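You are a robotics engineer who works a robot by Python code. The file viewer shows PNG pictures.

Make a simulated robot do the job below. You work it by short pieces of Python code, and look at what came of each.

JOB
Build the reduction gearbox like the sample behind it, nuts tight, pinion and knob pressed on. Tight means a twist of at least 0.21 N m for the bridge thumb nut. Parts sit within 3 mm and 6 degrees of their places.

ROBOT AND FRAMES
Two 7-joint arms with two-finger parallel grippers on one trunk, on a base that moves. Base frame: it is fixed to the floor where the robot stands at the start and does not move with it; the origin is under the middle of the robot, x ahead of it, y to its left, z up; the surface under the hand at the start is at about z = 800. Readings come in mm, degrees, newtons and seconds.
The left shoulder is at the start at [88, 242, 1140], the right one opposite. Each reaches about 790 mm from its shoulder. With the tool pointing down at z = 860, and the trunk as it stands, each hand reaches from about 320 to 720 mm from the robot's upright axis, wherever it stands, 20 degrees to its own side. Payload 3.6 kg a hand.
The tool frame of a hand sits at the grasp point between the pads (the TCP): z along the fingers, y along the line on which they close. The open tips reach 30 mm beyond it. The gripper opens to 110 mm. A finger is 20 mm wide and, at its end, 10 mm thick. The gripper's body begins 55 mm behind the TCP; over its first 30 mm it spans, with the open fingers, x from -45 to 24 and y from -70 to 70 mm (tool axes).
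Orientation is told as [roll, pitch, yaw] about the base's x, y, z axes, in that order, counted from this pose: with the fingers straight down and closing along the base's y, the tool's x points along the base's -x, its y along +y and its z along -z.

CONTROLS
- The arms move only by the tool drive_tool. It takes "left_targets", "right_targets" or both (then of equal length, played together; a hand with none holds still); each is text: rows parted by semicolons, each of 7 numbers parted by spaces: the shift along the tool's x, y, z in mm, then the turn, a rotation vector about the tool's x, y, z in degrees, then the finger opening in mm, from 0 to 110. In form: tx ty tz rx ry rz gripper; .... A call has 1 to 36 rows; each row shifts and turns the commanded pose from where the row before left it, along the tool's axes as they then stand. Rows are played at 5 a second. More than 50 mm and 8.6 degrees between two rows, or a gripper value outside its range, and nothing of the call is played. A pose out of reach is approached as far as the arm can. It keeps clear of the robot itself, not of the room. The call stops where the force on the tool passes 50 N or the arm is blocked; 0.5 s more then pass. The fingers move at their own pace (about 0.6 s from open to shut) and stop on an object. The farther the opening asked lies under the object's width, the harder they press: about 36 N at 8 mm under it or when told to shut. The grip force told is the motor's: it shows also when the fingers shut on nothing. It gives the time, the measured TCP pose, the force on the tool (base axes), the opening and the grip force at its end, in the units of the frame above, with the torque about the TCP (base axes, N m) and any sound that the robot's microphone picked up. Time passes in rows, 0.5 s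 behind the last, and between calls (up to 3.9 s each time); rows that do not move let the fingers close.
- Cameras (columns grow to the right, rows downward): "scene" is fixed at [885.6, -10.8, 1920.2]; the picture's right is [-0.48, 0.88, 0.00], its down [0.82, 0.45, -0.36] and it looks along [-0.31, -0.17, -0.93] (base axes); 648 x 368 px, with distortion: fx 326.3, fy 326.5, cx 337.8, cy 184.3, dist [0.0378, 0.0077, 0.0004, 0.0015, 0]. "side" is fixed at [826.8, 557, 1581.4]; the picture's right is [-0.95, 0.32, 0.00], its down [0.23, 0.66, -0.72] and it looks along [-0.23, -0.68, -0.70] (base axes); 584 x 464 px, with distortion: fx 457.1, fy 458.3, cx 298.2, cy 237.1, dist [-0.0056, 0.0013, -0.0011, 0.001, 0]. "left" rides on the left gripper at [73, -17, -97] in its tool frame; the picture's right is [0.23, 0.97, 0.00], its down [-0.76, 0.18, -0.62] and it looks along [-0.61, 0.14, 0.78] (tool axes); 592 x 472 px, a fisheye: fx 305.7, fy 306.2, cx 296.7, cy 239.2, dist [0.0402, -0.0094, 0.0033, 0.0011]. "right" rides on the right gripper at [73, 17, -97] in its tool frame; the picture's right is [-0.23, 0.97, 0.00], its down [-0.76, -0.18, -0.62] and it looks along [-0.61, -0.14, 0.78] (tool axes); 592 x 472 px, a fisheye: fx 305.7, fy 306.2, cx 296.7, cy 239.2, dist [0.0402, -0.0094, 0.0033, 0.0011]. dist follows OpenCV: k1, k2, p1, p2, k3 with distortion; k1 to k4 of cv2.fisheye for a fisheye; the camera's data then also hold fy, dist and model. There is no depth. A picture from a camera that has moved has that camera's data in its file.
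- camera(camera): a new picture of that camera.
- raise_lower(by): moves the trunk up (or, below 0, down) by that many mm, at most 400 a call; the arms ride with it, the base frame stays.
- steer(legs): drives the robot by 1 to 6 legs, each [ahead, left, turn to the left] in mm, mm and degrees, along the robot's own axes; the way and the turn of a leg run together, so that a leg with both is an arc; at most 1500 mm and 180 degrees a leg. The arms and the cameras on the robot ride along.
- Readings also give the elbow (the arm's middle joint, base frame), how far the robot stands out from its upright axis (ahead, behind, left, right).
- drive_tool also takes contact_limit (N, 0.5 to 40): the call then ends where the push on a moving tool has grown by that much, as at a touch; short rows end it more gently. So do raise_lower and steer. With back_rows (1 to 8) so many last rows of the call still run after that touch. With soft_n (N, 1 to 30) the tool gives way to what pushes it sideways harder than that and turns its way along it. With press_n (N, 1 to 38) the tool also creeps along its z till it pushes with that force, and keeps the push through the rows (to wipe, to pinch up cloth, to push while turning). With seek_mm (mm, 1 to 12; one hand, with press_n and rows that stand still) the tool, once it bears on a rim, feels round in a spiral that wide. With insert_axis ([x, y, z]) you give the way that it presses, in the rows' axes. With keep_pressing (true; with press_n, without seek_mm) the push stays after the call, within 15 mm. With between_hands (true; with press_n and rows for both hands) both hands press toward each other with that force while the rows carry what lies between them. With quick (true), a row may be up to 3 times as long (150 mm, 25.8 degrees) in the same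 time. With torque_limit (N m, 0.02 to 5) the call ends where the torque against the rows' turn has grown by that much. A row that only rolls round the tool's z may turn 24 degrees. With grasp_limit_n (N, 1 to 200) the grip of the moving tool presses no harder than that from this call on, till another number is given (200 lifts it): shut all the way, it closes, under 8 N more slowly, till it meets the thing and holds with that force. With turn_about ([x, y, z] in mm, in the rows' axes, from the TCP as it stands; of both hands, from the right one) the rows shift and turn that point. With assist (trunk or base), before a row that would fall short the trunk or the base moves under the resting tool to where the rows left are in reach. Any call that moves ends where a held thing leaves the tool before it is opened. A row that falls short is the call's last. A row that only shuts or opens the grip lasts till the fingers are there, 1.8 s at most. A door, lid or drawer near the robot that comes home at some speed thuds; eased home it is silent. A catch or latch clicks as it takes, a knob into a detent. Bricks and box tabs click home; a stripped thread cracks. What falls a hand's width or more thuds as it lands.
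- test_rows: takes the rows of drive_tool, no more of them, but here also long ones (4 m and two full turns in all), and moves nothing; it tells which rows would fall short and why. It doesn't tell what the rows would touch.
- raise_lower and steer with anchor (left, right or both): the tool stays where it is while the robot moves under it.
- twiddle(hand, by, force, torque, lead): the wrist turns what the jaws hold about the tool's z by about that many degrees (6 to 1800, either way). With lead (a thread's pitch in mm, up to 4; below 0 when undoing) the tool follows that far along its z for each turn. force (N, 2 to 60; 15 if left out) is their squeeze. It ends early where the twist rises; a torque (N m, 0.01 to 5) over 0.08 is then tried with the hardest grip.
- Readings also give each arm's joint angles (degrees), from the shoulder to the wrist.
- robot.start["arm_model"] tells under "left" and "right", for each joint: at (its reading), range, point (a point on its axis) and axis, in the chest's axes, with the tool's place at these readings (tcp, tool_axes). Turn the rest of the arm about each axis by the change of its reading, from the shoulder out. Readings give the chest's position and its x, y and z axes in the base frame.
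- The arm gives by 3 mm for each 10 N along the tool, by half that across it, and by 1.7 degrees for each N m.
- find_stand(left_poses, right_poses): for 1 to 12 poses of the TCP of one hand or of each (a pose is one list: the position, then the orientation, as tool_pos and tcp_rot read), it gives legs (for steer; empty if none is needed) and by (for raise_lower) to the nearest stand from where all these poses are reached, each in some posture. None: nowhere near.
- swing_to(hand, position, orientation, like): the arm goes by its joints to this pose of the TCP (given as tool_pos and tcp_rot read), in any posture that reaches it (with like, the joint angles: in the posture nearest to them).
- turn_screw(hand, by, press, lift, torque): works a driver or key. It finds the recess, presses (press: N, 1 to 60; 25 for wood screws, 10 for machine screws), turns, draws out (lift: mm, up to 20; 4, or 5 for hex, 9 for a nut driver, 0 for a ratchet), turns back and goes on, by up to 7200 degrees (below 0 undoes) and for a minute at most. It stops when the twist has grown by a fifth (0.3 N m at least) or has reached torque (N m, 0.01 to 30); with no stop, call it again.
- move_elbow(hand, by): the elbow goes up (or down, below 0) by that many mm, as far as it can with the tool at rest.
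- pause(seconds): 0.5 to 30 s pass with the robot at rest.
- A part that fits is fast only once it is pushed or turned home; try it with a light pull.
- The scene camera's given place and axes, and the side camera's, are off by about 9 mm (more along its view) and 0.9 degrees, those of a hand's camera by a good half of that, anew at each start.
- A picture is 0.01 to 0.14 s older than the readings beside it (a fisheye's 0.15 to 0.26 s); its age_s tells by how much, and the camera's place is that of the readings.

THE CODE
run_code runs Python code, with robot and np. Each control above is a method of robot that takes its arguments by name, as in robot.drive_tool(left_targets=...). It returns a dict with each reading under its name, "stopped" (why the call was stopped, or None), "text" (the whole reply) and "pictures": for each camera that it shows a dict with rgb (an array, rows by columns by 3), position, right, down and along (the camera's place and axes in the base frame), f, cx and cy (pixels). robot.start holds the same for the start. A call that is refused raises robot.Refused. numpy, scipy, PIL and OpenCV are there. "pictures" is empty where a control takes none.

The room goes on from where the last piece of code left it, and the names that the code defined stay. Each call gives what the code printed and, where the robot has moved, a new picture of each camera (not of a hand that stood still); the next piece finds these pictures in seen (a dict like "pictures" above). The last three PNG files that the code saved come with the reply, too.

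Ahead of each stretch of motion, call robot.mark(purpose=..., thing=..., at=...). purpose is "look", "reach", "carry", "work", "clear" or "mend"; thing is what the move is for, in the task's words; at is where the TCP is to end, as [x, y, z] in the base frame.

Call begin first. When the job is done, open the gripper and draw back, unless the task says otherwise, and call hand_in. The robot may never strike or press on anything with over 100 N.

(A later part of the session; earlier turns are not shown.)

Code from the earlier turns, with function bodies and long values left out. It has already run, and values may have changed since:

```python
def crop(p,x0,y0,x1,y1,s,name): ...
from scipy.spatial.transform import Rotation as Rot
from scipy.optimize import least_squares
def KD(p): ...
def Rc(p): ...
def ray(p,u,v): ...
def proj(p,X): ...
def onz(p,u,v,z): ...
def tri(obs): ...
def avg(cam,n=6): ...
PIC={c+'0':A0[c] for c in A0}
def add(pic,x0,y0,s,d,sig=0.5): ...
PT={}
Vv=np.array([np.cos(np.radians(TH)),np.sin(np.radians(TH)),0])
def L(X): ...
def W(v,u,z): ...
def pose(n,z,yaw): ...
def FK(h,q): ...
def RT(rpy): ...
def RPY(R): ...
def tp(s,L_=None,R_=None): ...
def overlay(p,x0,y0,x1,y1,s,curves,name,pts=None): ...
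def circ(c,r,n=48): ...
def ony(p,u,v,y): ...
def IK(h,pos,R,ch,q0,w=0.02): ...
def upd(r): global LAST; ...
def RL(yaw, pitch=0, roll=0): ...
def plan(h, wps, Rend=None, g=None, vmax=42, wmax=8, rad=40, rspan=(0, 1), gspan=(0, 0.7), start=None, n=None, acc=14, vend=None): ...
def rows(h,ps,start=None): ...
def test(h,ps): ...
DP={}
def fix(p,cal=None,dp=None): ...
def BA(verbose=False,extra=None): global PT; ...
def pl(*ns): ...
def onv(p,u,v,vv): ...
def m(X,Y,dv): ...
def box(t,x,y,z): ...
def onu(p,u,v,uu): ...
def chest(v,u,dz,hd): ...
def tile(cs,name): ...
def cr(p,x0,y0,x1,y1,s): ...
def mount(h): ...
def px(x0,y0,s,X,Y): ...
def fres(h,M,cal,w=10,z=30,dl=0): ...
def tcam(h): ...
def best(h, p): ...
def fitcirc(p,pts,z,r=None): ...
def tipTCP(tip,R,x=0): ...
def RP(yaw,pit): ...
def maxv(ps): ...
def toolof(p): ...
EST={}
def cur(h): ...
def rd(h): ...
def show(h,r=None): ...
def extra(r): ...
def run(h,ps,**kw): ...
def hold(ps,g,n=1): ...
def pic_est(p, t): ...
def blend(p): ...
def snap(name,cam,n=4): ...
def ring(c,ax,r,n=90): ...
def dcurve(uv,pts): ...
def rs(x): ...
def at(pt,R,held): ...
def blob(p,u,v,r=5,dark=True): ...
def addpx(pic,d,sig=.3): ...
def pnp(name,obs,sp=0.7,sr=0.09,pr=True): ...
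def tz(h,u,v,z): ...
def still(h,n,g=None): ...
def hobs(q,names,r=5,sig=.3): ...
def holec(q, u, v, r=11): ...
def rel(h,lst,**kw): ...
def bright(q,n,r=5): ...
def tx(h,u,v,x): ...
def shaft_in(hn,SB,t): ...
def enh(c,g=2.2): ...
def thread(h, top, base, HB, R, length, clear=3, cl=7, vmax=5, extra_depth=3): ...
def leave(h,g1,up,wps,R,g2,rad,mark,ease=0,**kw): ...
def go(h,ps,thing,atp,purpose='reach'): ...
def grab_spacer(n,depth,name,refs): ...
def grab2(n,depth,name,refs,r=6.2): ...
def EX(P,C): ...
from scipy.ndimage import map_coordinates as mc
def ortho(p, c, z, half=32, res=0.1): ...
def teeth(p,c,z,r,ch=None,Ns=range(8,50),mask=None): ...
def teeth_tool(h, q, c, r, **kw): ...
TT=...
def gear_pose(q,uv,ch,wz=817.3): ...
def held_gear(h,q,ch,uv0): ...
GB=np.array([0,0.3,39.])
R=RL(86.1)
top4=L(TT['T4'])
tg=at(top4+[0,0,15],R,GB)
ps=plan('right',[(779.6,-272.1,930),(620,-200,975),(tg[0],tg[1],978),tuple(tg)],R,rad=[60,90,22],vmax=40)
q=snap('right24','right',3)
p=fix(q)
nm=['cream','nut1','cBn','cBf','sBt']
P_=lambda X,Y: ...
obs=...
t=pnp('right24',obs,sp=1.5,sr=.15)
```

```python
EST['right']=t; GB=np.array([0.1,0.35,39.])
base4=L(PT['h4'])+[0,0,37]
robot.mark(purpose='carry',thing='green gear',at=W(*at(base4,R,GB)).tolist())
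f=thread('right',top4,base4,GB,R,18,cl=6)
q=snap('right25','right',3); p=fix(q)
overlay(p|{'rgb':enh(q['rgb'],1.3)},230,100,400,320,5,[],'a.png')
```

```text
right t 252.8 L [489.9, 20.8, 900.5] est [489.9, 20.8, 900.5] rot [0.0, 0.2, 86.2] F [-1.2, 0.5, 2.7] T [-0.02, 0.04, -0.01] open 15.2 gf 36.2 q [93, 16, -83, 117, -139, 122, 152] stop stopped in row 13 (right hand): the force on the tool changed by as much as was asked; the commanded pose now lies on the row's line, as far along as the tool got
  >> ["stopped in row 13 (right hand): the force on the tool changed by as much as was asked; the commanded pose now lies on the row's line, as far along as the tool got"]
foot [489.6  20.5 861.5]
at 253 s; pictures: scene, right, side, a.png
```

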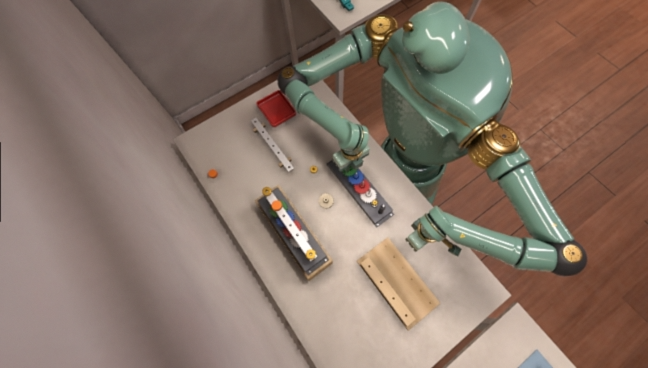

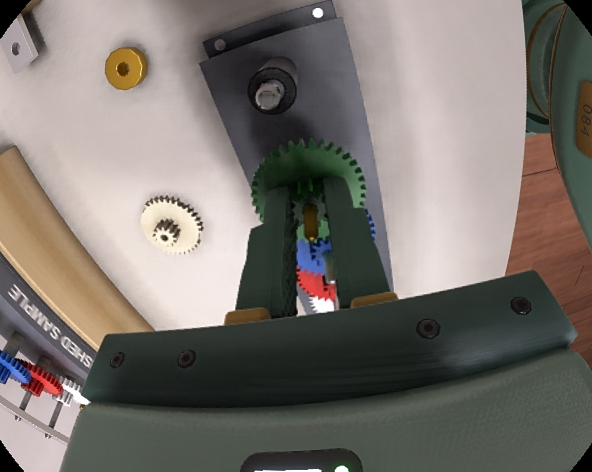

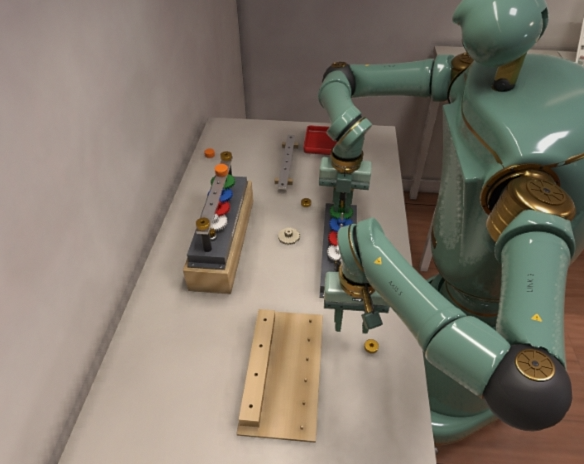

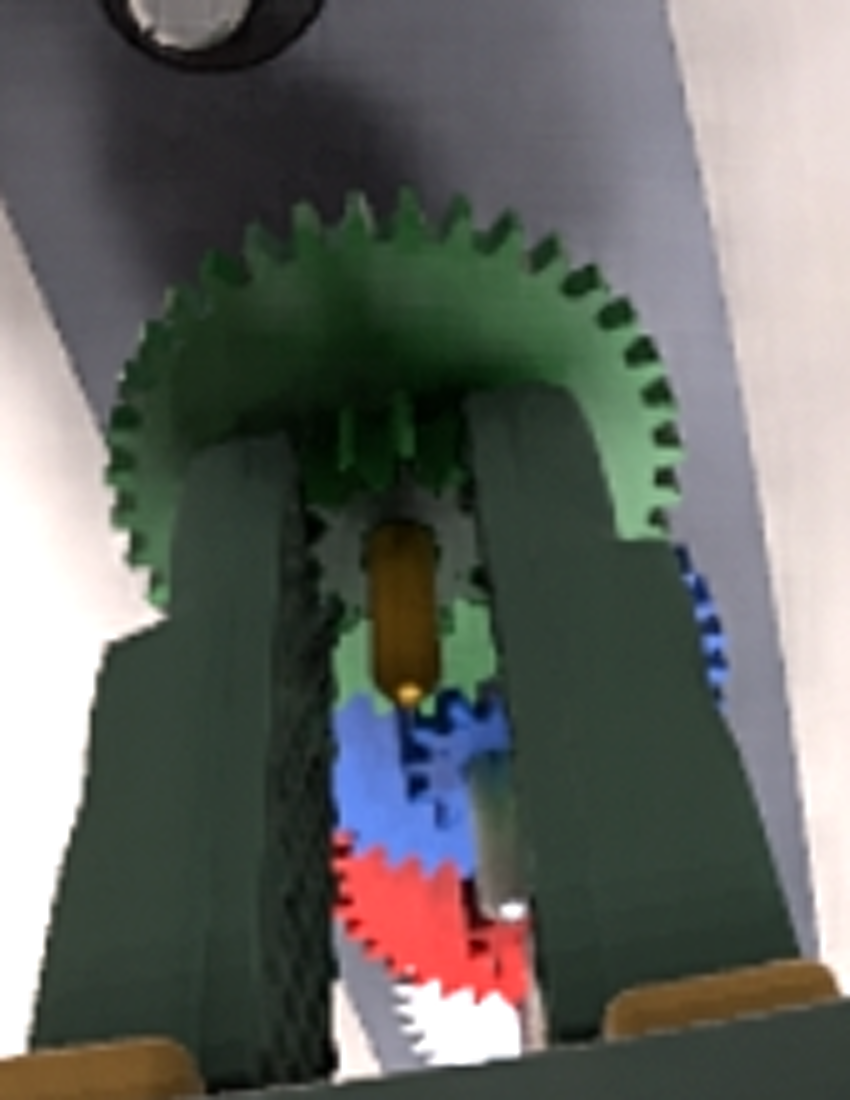

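```python
ps=leave('right',26,45,[(496,-10,962)],RL(90),50,[18],['green gear'],gspan=(.3,.9))
print(len(ps)); test('right',ps)
run('right',ps)
q=snap('right26','right',3); p=fix(q)
nm=['cream','nut1','cBn','cBf','sBt','sAt']
overlay(p|{'rgb':enh(q['rgb'],1.2)},100,0,450,330,3,[(ring(PT[n],[0,0,1],3.5),(255,255,0)) for n in nm]+[(ring(TT[n],[0,0,1],2.5),(0,255,255)) for n in TT],'a.png')
```

```text
6
6 rows: every row is in reach
right t 254.6 L [498.8, -12.8, 961.6] est [496.0, -10.0, 962.0] rot [0.2, -0.3, 89.9] F [0.1, -0.5, -0.4] T [0.03, 0.03, 0.01] open 49.9 gf 0.0 q [100, 22, -78, 120, -131, 126, 144] stop None
at 255 s; pictures: scene, right, side, a.png
```

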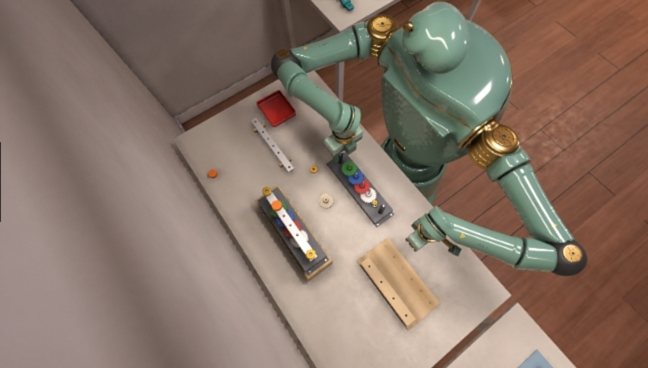

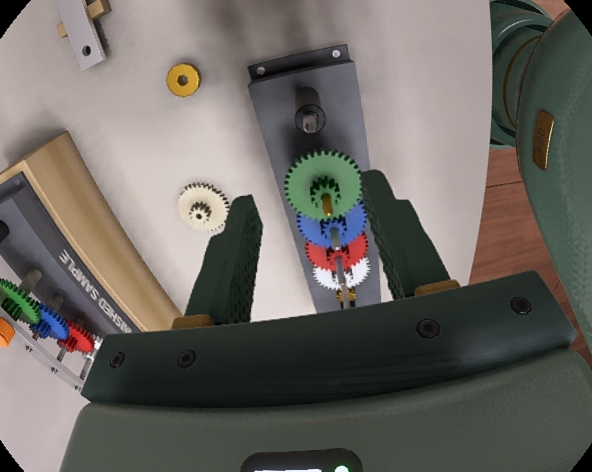

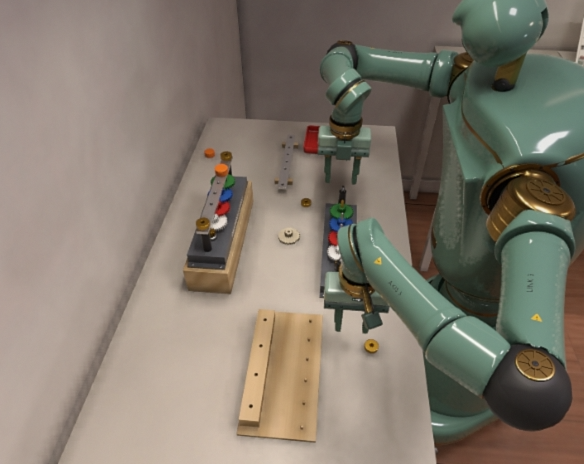

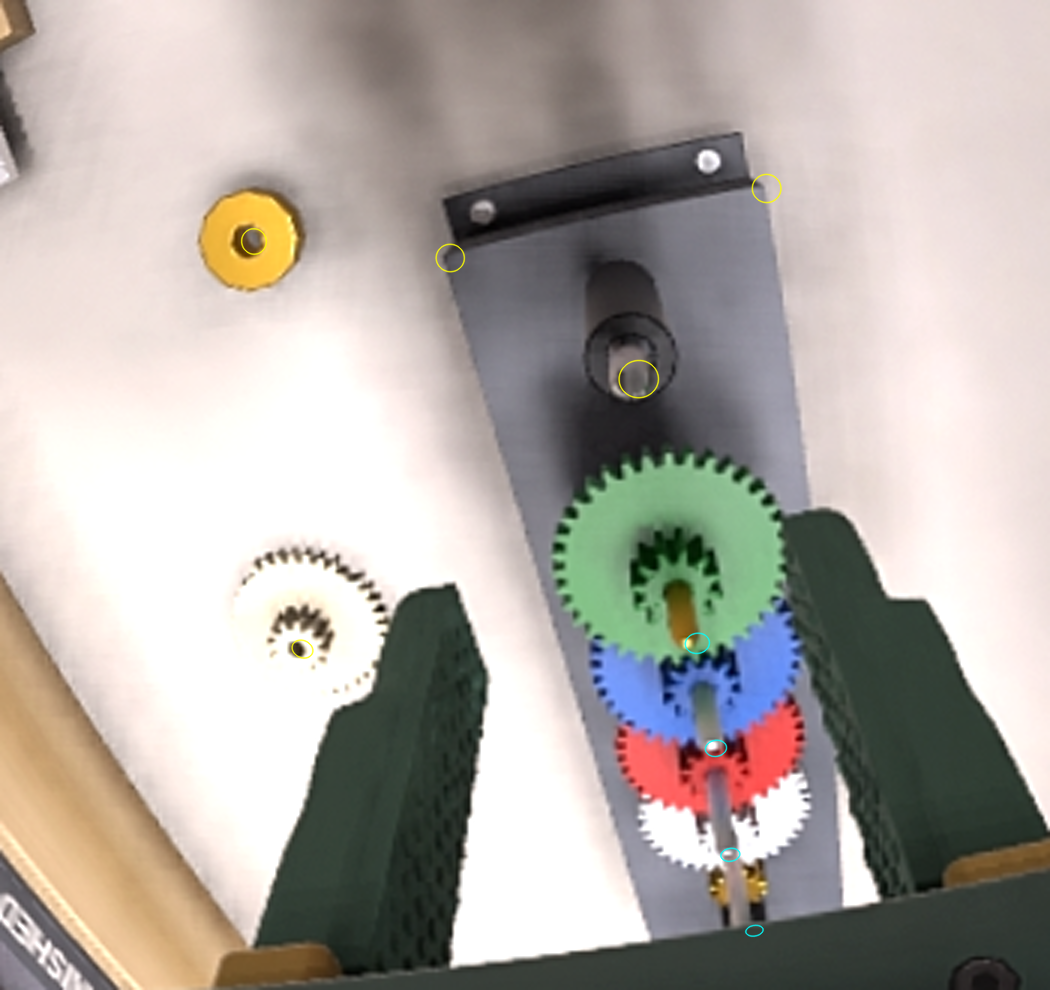

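```python
overlay(p|{'rgb':enh(q['rgb'],1.1)},230,35,380,150,7,[],'a.png')
overlay(p|{'rgb':enh(q['rgb'],1.1)},290,180,380,320,8,[],'b.png')
print(blob(q,199,216,4), holec(q,183,80,8))
```

```text
(np.float64(198.45949906741274), np.float64(215.98161470823342)) (182.2239990234375, 80.0058822631836)
at 255 s; pictures: a.png, b.png
```

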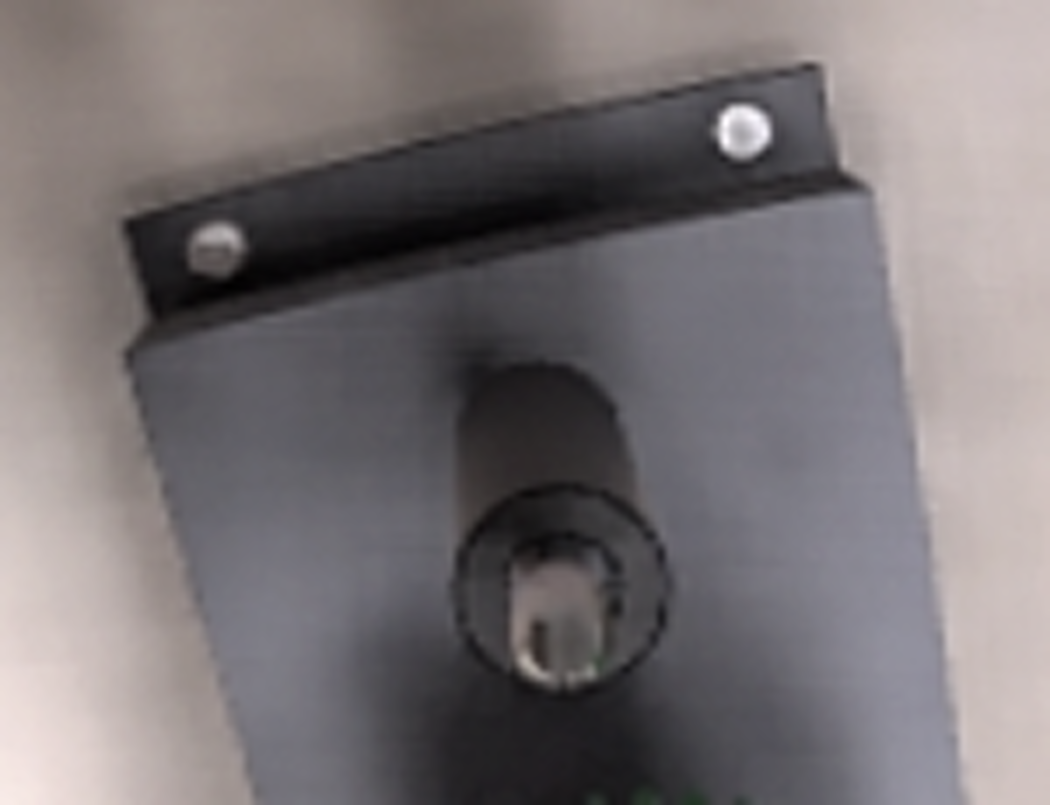

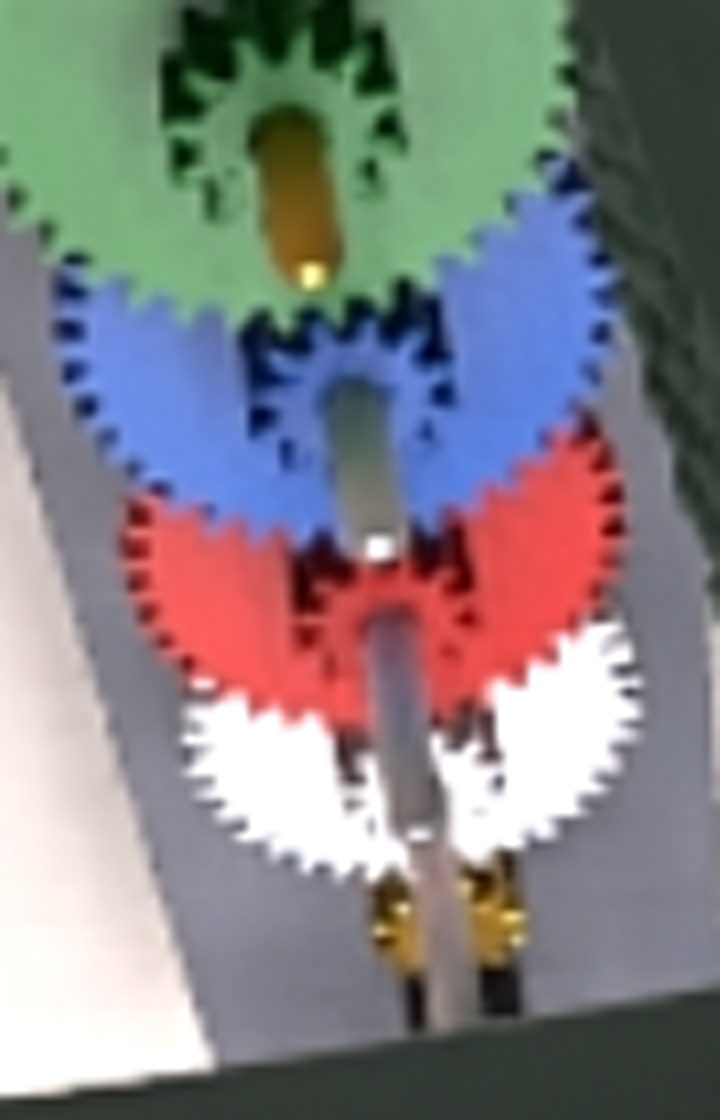

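```python
Pa=lambda X,Y:px(230,35,7,X,Y); Pb=lambda X,Y:px(290,180,8,X,Y)
obs=[('cream',blob(q,199,216,4),.3),('nut1',(182.4,80.1),.4),('sBt',Pa(556,645),.4),('cBf',Pa(123,357),.4),('cBn',Pa(875,190),.4)]
t=pnp('right26',obs,sp=1.5,sr=.15); print(L(t[0])); p=fix(q)
for n,uv,z in[('T4',Pb(311,272),898.3),('T3',Pb(378,546),890.7),('T2',Pb(419,832),890.7)]:
    print(n,L(onz(p,*uv,z)))
for n,uv,z in[('g',Pb(286,135),878.3),('b',Pb(355,402),869.3),('r',Pb(390,625),860.3),('post',Pa(562,592),881.3)]:
    print(n,L(onz(p,*uv,z)))
EST['right']=t
bm=(L(PT['bA'])+L(PT['bB']))/2; print(bm,[L(PT[n]) for n in ['bA','b1','b2','b3','b4','bB']])
```

```text
pnp [-1.93, 0.28, -1.43] [-0.1, -0.07, -0.14] res [[0.1, 0.1], [-0.4, -0.1], [0.5, -0.3], [0.3, -0.1], [-1.0, 0.4]]
[496.7 -12.1 960.2]
T4 [489.8  19.2 898.3]
T3 [489.1  54.  890.7]
T2 [490.3  91.1 890.7]
g [490.2  18.7 878.3]
b [489.1  54.2 869.3]
r [490.2  91.1 860.3]
post [489.2 -35.8 881.3]
[ 649.9 -248.4  817.2] [array([ 649.9, -131.4,  817.2]), array([ 649.8, -201.9,  817.2]), array([ 650.2, -237.6,  817.2]), array([ 649.8, -273.7,  817.2]), array([ 650.1, -309.6,  817.1]), array([ 649.9, -365.4,  817.2])]
at 255 s; pictures: none, as the robot has not moved
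```

```python
TT['T4']=W(489.8,19.4,898.3); TT['T3']=W(489.1,54.3,890.7); TT['T2']=W(490.5,91.6,890.7); TT['T1']=W(490.9,129.0,890.7)
ps=plan('right',[(560,-130,955),(650,-248.4,920),(650,-248.4,868)],RL(90),g=40,rad=[50,35])
test('right',ps)
go('right',ps,'bridge',(650,-248.4,868))
q=snap('right27','right',3); p=fix(q)
nm=['bA','b1','b2','b3','b4','bB']
overlay(p|{'rgb':enh(q['rgb'],1.0)},200,0,420,330,3.5,[(ring(PT[n],[0,0,1],3.5),(255,0,0)) for n in nm],'a.png')
```

```text
11 rows: every row is in reach
right t 257.2 L [649.8, -249.1, 869.8] est [650.0, -248.4, 868.0] rot [0.2, 0.1, 89.9] F [0.5, 0.2, -0.7] T [-0.04, 0.01, 0.01] open 40.5 gf 0.0 q [94, 51, -85, 96, -130, 107, 101] stop None
at 257 s; pictures: scene, right, side, a.png
```

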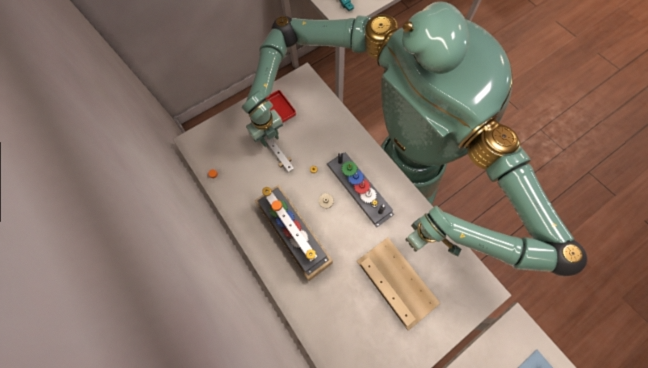

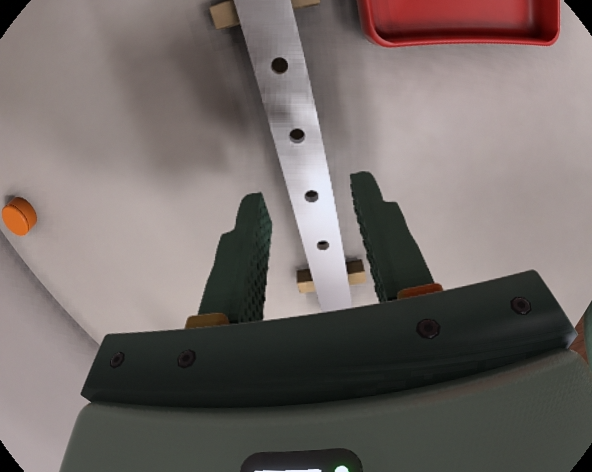

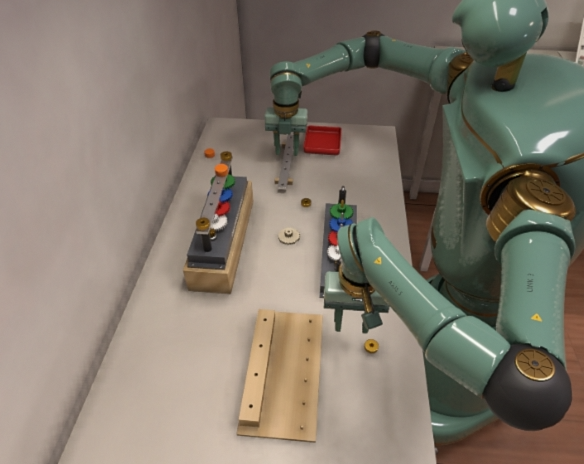

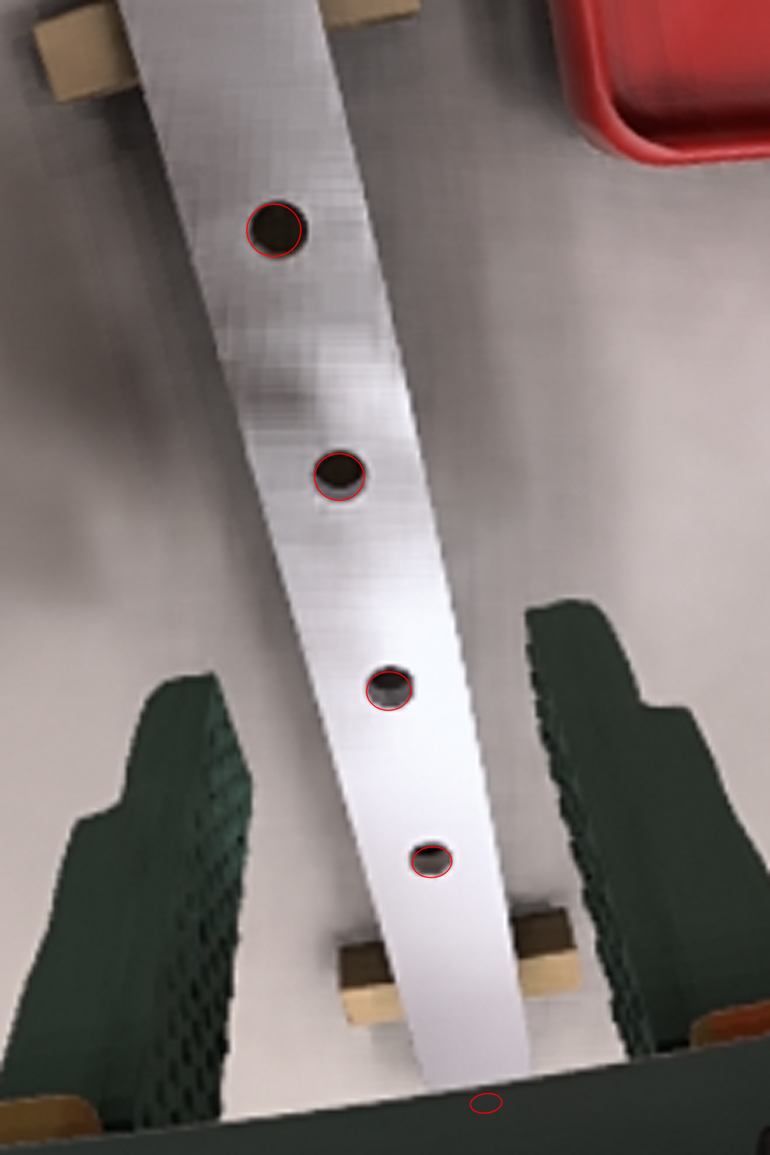

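```python
hb={n:holec(q,*proj(p,PT[n])[0],13 if n=='b4' else 11) for n in ['b1','b2','b3','b4']}; print(hb)
H={'b4':px(200,0,3.5,277,229),'b3':px(200,0,3.5,340,475),'b2':px(200,0,3.5,390,688),'b1':px(200,0,3.5,431,859)}
t=pnp('right27',[(n,H[n],.3) for n in H],sp=1.2,sr=.12); print(L(t[0]),Rot.from_matrix(RL(90).T@t[1]).as_rotvec(degrees=True))
EST['right']=t
ps=plan('right',[(649.9,-248.4,834)],RL(90),g=34,vmax=14,acc=6); ps+=hold(ps,0)
go('right',ps,'bridge',(649.9,-248.4,834))
q=snap('right28','right',3); p=fix(q)
overlay(p|{'rgb':enh(q['rgb'],1.0)},200,0,420,330,3.5,[(ring(PT[n],[0,0,1],3.75),(255,0,0)) for n in nm],'a.png')
```

```text
{'b1': (322.5589599609375, 244.9562530517578), 'b2': (311.1530456542969, 195.91650390625), 'b3': (296.67352294921875, 135.53497314453125), 'b4': (279.1860656738281, 65.18435668945312)}
pnp [0.31, -0.1, 0.83] [-0.01, 0.05, -0.08] res [[-0.2, 0.0], [0.2, -0.1], [-0.2, 0.0], [0.3, -0.0]]
[ 650.  -248.9  870.2] [-0.2 -0.  -0. ]
right t 259.2 L [650.5, -247.9, 835.5] est [649.9, -248.4, 834.0] rot [-0.2, 0.1, 89.9] F [0.3, 1.0, 0.9] T [0.15, -0.03, -0.03] open 23.3 gf 36.0 q [89, 51, -85, 95, -132, 103, 103] stop None
at 259 s; pictures: scene, right, side, a.png
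```

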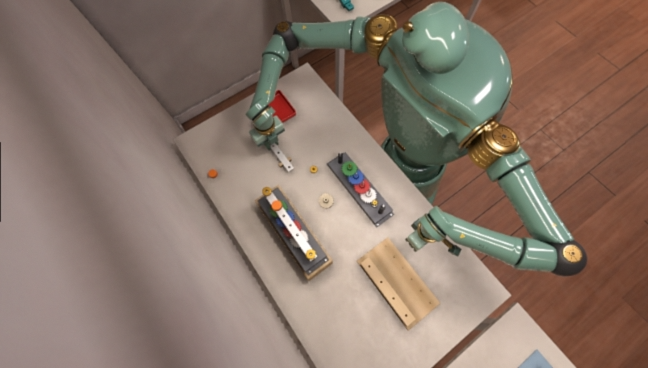

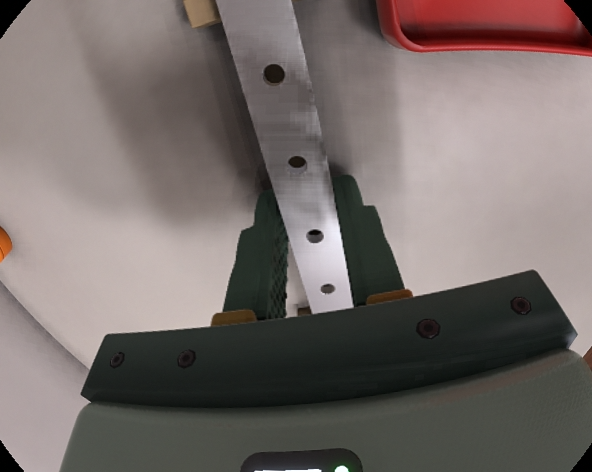

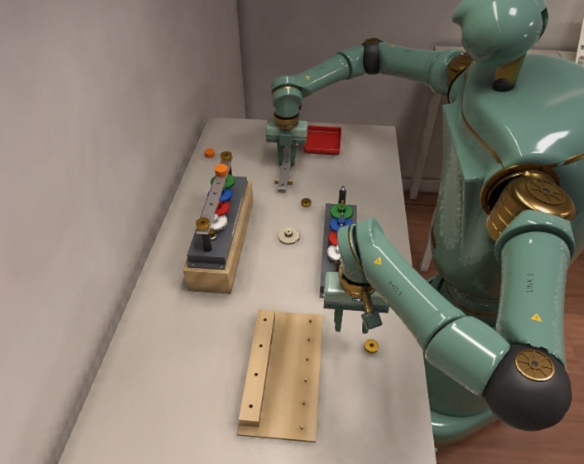

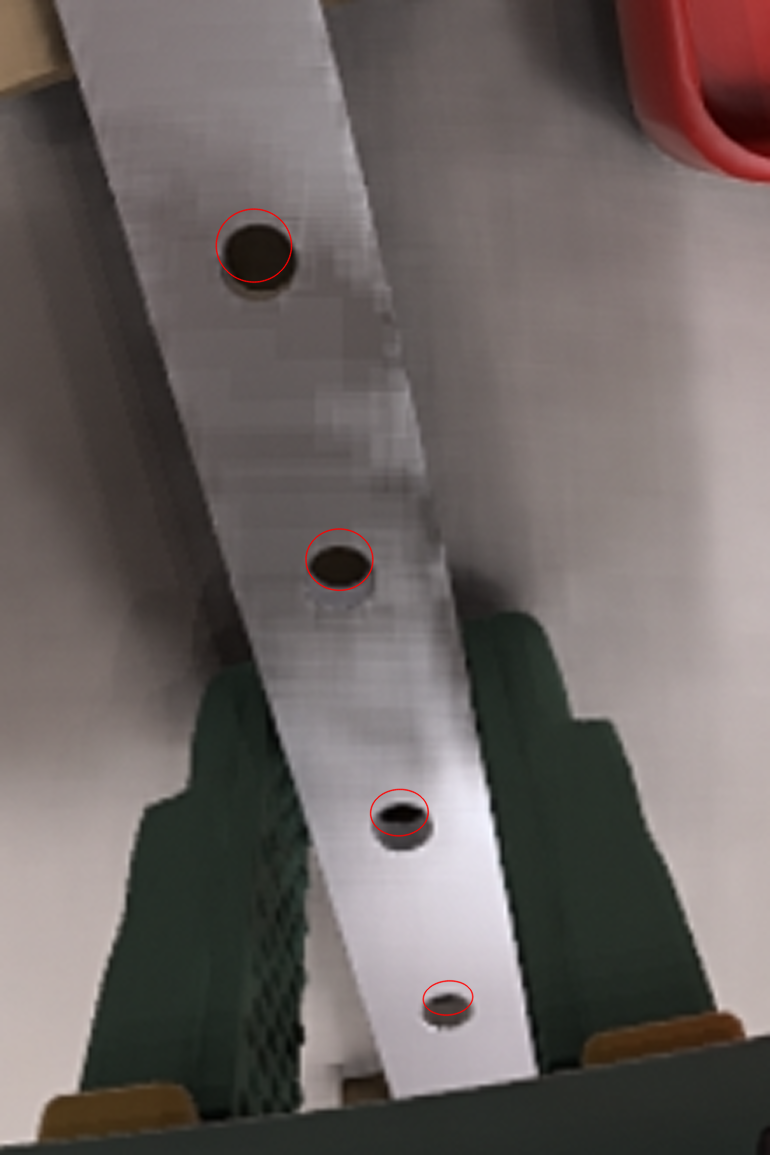

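```python
sm=(L(PT['sAt'])+L(PT['sBt']))/2; ds=L(PT['sAt'])-L(PT['sBt']); yaw_s=np.degrees(np.arctan2(ds[1],ds[0])); print(sm,ds,yaw_s)
R=RL(yaw_s)
ps=plan('right',[(649.9,-248.4,925),(560,-60,955),(sm[0],sm[1],955),(sm[0],sm[1],932)],R,rad=[50,80,20],vmax=36,acc=10)
test('right',ps)
go('right',ps,'bridge',(sm[0],sm[1],932),'carry')
q=snap('right29','right',3); p=fix(q)
overlay(p|{'rgb':enh(q['rgb'],1.0)},100,0,440,330,3,[(ring(PT[n],[0,0,1],3.5),(255,255,0)) for n in ['cream','nut1','sBt']]+[(ring(TT[n],[0,0,1],1),(0,255,255)) for n in TT],'a.png')
```

```text
[490.2  81.1 895.7] [  0.6 234.3   0. ] 89.84983700443297
17 rows: every row is in reach
right t 262.9 L [491.2, 82.5, 929.6] est [490.2, 81.1, 932.0] rot [-0.2, 0.2, 89.9] F [-0.3, 0.2, -0.3] T [-0.0, 0.03, -0.01] open 23.3 gf 36.5 q [97, 5, -81, 107, -137, 124, 149] stop None
at 263 s; pictures: scene, right, side, a.png
```

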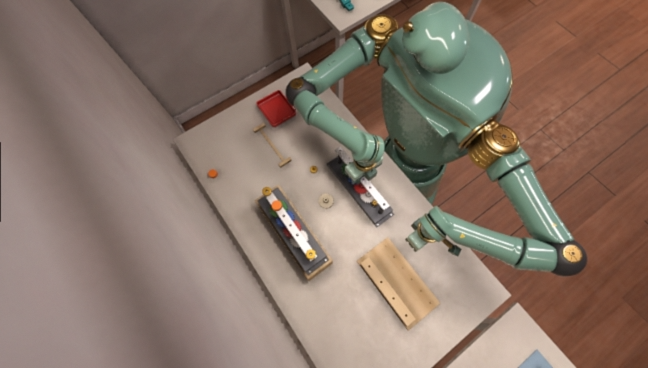

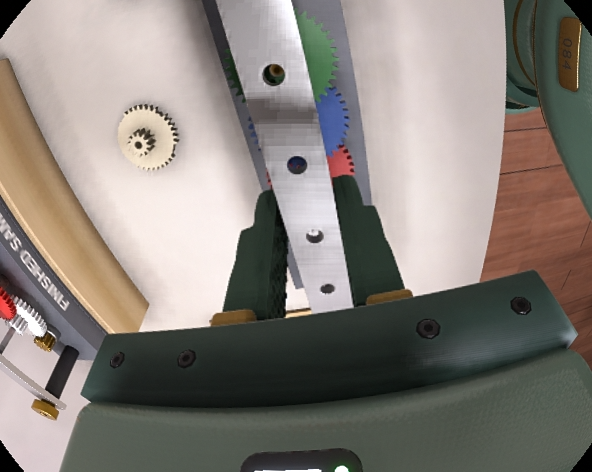

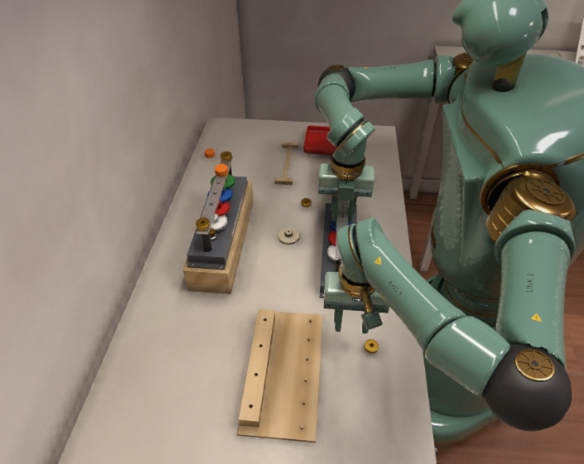

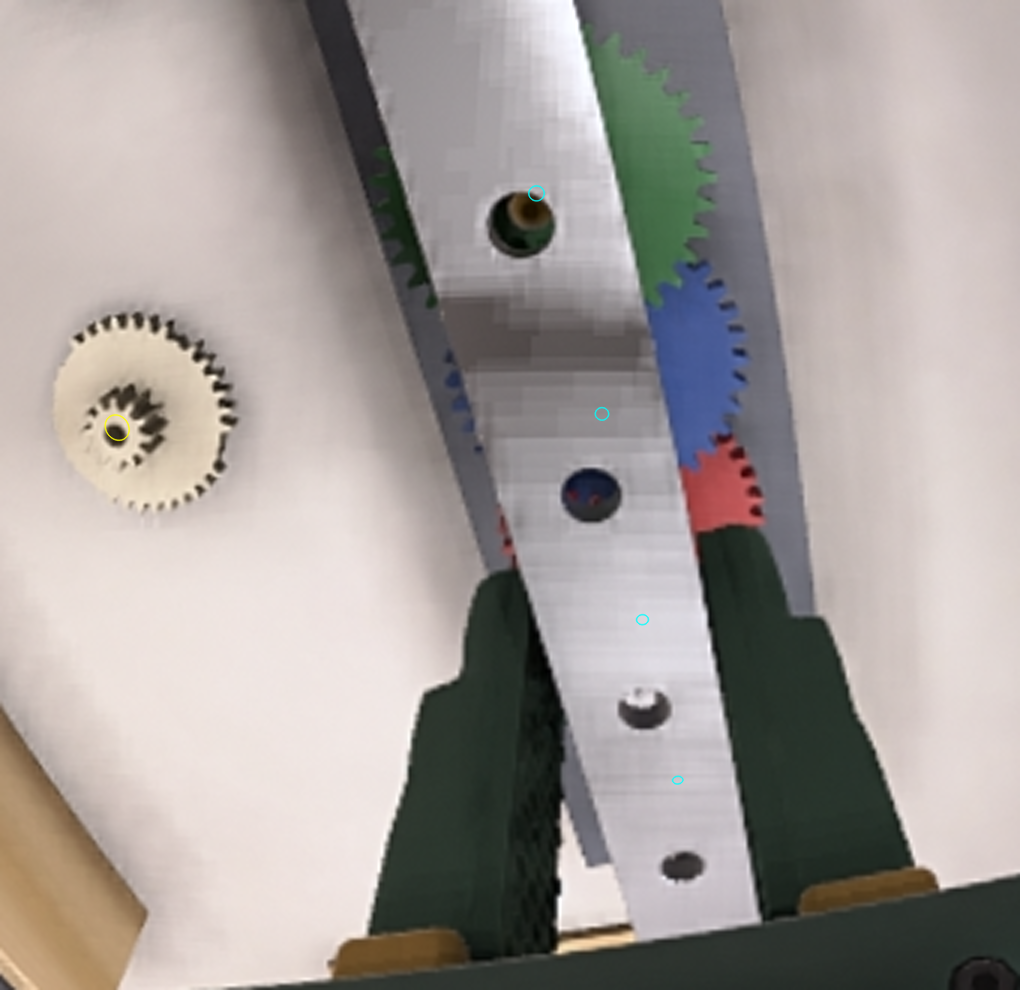

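```python
def edgepts(p,X,rng=4,sign=0,ch=None,minstr=4):
    g=p['rgb'].astype(np.float32); g=g.mean(2) if ch is None else g@np.array(ch,np.float32)
    uv=proj(p,X); tn=np.gradient(uv,axis=0); tn/=np.linalg.norm(tn,axis=1)[:,None]; nr=np.c_[-tn[:,1],tn[:,0]]
    s=np.linspace(-rng,rng,int(rng*20)+1); out=[]
    for i in range(len(X)):
        if not(4<uv[i,0]<g.shape[1]-4 and 3<uv[i,1]<g.shape[0]-4): continue
        pr=np.mean([mc(g,[uv[i,1]+s*nr[i,1]+k*tn[i,1],uv[i,0]+s*nr[i,0]+k*tn[i,0]],order=3,prefilter=False) for k in(-1.5,-.5,.5,1.5)],0)
        d=np.gradient(pr,s); d=np.abs(d) if sign==0 else sign*d
        k=np.argmax(d)
        if d[k]<minstr or k<5 or k>len(s)-6: continue
        w=np.clip(d-0.5*d[k],0,None)*(np.abs(s-s[k])<1.5); off=(w*s).sum()/w.sum()
        out.append((X[i],uv[i]+off*nr[i],nr[i]))
    return out
def eres(p,E):
    X=np.array([e[0] for e in E]); uv=np.array([e[1] for e in E]); n=np.array([e[2] for e in E]); return ((proj(p,X)-uv)*n).sum(1)
q=snap('right29','right',4)
Pq=lambda X,Y:px(100,0,3,X,Y)
obs=[('cream',blob(q,138,144,4),.3),(TT['T4'],Pq(530,209),.6)]
t=pnp('right29',obs,sp=1.5,sr=.15); p=fix(q); print(L(t[0]))
def lin(a,b,u0,u1,n=20):
    a,b=L(PT[a]),L(PT[b]); return np.array([W(*(a+(b-a)*(u-a[1])/(b[1]-a[1]))) for u in np.linspace(u0,u1,n)])
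print([L(PT[n]) for n in ['cAn','cAf','cBn','cBf']])
En=edgepts(p,lin('cBn','cAn',-20,125,30)); Ef=edgepts(p,lin('cBf','cAf',-20,100,30))
print(np.round(eres(p,En),1).tolist()); print(np.round(eres(p,Ef),1).tolist())
overlay(p|{'rgb':enh(q['rgb'],1.2)},180,0,400,320,3.5,[(lin('cBn','cAn',-40,230,60),(0,255,0)),(lin('cBf','cAf',-40,230,60),(0,255,0)),(np.linspace(PT['cAn'],PT['cAf'],10),(0,255,0))],'a.png')
crop(q,255,55,295,95,16,'b.png')
```

```text
pnp [-1.2, -1.77, -0.21] [0.03, 0.02, -0.0] res [[0.0, 0.0], [0.0, -0.2]]
[490.   80.5 929.6]
[array([451.1, 218. , 823. ]), array([530.4, 218. , 823. ]), array([450.7, -55.7, 823.3]), array([529.5, -55.9, 823.2])]
[1.5, 1.5, 1.7, 1.7, 1.5, 1.5, 1.4, 1.6, 1.4, 1.3, 1.4, 1.3, 1.3, 1.2, 1.1, 1.3, 1.0, 1.5, 1.1, 1.3, 1.0, 0.9, 1.1, 0.9, 1.2, 0.8, 1.0]
[0.1, 0.1, -0.1, 0.2, -0.1, 0.0, -0.1, -0.1, -0.0, -0.1, 0.1, 0.0, 0.2, -0.1, -0.2, -0.1, -0.1, -0.2, -0.1, 0.1, -0.0, 0.1, 0.1, 0.1, 0.0, 0.1, 0.1, -0.0, -0.0, -0.1]
at 263 s; pictures: a.png, b.png
```

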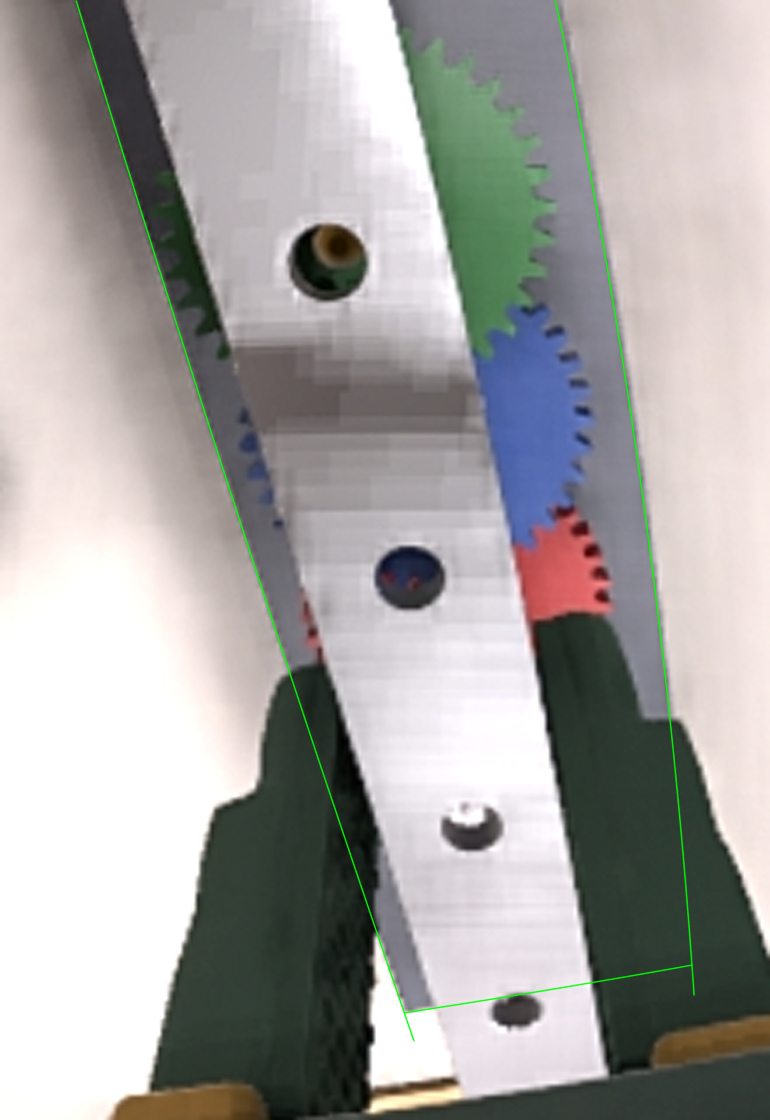

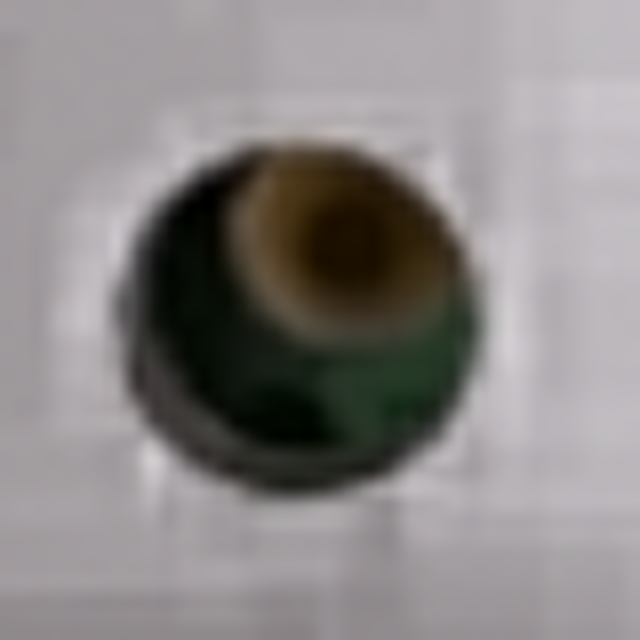

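```python
def campose(name,obs,Es,sp=1.5,sr=.15,se=.5):
    p=PIC[name]
    X=np.array([PT[o[0]] if isinstance(o[0],str) else o[0] for o in obs]); uv=np.array([o[1] for o in obs]); sg=np.array([o[2] for o in obs])[:,None]
    def f(x):
        pp=fix(p,None,x[:6]); r=[((proj(pp,X)-uv)/sg).ravel(),x[:3]/sp,x[3:6]/sr,[x[6]/1.0]]
        for E,s in Es: r.append(eres(pp,[(e[0]+s*x[6]*Vv,e[1],e[2]) for e in E])/se)
        return np.concatenate(r)
    s=least_squares(f,np.zeros(7),loss='soft_l1',f_scale=2); DP[name]=s.x[:6]
    print('cam',np.round(L(s.x[:3]),2).tolist(),np.round(s.x[3:],2).tolist(),np.round(proj(fix(p),X)-uv,1).tolist()); return toolof(fix(p))
obs=[('cream',blob(q,138,144,4),.3),(TT['T4'],px(255,55,16,347,245),.5),('cAf',px(180,0,3.5,405,1009),.7)]
t=campose('right29',obs,[(En,-1),(Ef,1)]); print(L(t[0]),Rot.from_matrix(RL(90).T@t[1]).as_rotvec(degrees=True))
# bridge in the tool frame
BX={'bA':117.15,'b1':46.5,'b2':10.6,'b3':-25.4,'b4':-61.3,'bB':-117.15}
M=tcam('right')|{'rgb':q['rgb']}
def bpts(x,s,y=0,z=0):
    Rb=Rot.from_rotvec(np.radians(x[3:6])).as_matrix(); s=np.atleast_1d(s)
    return x[:3]+(Rb@np.c_[-s,y+0*s,z+0*s].T).T
HH={'b4':px(255,55,16,300,316),'b3':px(180,0,3.5,410,577),'b2':px(180,0,3.5,471,825),'b1':px(180,0,3.5,516,1010)}
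x0=np.array([0,0,17.,0,0,0,12.])
s=least_squares(lambda x:np.r_[np.concatenate([proj(M,bpts(x,BX[n]))[0]-HH[n] for n in HH]),x[3]/.1],x0[:6]); print(np.round(s.x,2),np.round(s.fun,2)); xb=s.x
ss=np.linspace(-85,55,40)
Eb={sg:[(e,sv) for sv in [0] for e in edgepts(M,bpts(xb,ss,sg*12),rng=5,minstr=6)] for sg in(-1,1)}
for sg in Eb: print(sg,np.round(eres(M,[e[0] for e in Eb[sg]]),1).tolist())
```

```text
cam [-1.26, -2.16, -1.1] [-0.12, -0.05, -0.11, 0.28] [[0.1, -0.1], [0.7, -0.3], [-0.0, 1.1]]
[490.2  80.3 928.9] [ 0.4 -0.   0. ]
[-0.4  0.1 16.4 -0.   0.1  0.1] [ 0.1  0.  -0.1 -0.2  0.1  0.2 -0.1 -0.1 -0. ]
-1 [-0.2, -0.2, -0.5, -0.4, -0.2, -0.4, -0.2, -0.1, 0.0, -0.9, -0.5, 0.1, -0.1, -0.3, -0.2, 0.4, -0.2, 0.2, 0.1, -0.3, 0.0, -0.1, -0.2, -0.1, -0.1, -0.0, -0.1, 0.0, -3.9, 0.1, 0.1, 0.2, 0.1, 0.1, 0.0, 0.0, -0.6, -0.3, -0.3, -0.2]
1 [-0.7, -0.5, -0.6, -0.6, -0.5, -0.6, -0.6, -0.6, -0.5, -0.6, -0.2, -0.5, -0.7, -0.5, -0.6, -0.4, -0.5, -0.5, -0.4, -0.1, -0.3, -0.6, -0.5, -0.6, -0.5, -0.3, -0.5, -0.5, -0.4, -0.3, -0.1, -0.2, -0.2, 0.0, -0.0, -0.2, 0.0, -0.1, -0.0]
at 263 s; pictures: none, as the robot has not moved
```

```python
def fb(x):
    r=[np.concatenate([proj(M,bpts(x,BX[n]))[0]-HH[n] for n in HH])/.25,[x[3]/.1]]
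    for sg in Eb:
        E=[e[0] for e in Eb[sg]]; sv=np.array([-(Rot.from_rotvec(np.radians(xb[3:6])).as_matrix().T@(e[0]-xb[:3]))[0] for e in E])
        X=bpts(x,sv,sg*x[6]); r.append(eres(M,[(X[i],E[i][1],E[i][2]) for i in range(len(E))])/.4)
    return np.concatenate(r)
s=least_squares(fb,np.r_[xb,12],loss='soft_l1'); xB=s.x; print(np.round(xB,2).tolist())
tg={'bA':PT['sAt'],'b1':TT['T1'],'b2':TT['T2'],'b3':TT['T3'],'b4':TT['T4'],'bB':PT['sBt']}
def boff(t):
    for n in BX:
        w=t[0]+t[1]@bpts(xB,BX[n],0,5)[0]; print(n,np.round(L(w),2).tolist(),'off',np.round((L(w)-L(tg[n])),2).tolist())
boff(t)
```

```text
[-0.38, -0.03, 16.44, 0.0, 0.04, 0.08, 11.94]
bA [490.53, 197.85, 907.39] off [0.05, -0.37, 11.71]
b1 [490.41, 127.2, 907.42] off [-0.49, -1.8, 16.72]
b2 [490.35, 91.3, 907.44] off [-0.15, -0.3, 16.74]
b3 [490.29, 55.3, 907.46] off [1.19, 1.0, 16.76]
b4 [490.23, 19.4, 907.48] off [0.43, 0.0, 9.18]
bB [490.13, -36.45, 907.51] off [0.26, -0.4, 11.87]
at 263 s; pictures: none, as the robot has not moved
```

```python
EST['right']=t; l0=L(t[0]); R=t[1]
end=(l0[0]-.15,l0[1]+.4,l0[2]-26.1-3)
robot.mark(purpose='carry',thing='bridge',at=W(end[0],end[1],end[2]+3).tolist())
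ps=plan('right',[(end[0],end[1],l0[2]-6),end],R,vmax=3,acc=2,rad=2)
z0=L(rd('right')[0])[2]
run('right',ps,contact_limit=6); print(len(ps),'went down',z0-L(rd('right')[0])[2])
q=snap('right30','right',3); p=fix(q)
overlay(p|{'rgb':enh(q['rgb'],1.0)},200,0,420,330,3.5,[(ring(bpts(xB,BX[n])[0]@rd('right')[1].T+rd('right')[0],[0,0,1],3.75),(255,0,0)) for n in HH],'a.png')
```

```text
right t 266.0 L [490.3, 82.2, 904.6] est [490.3, 82.2, 904.6] rot [-0.1, 0.2, 89.9] F [-2.6, -0.5, -1.4] T [0.01, 0.0, -0.01] open 23.3 gf 36.6 q [94, 5, -83, 107, -139, 122, 150] stop stopped in row 12 (right hand): the force on the tool changed by as much as was asked; the commanded pose now lies on the row's line, as far along as the tool got
  >> ["stopped in row 12 (right hand): the force on the tool changed by as much as was asked; the commanded pose now lies on the row's line, as far along as the tool got"]
12 went down 25.0
at 266 s; pictures: scene, right, side, a.png
```

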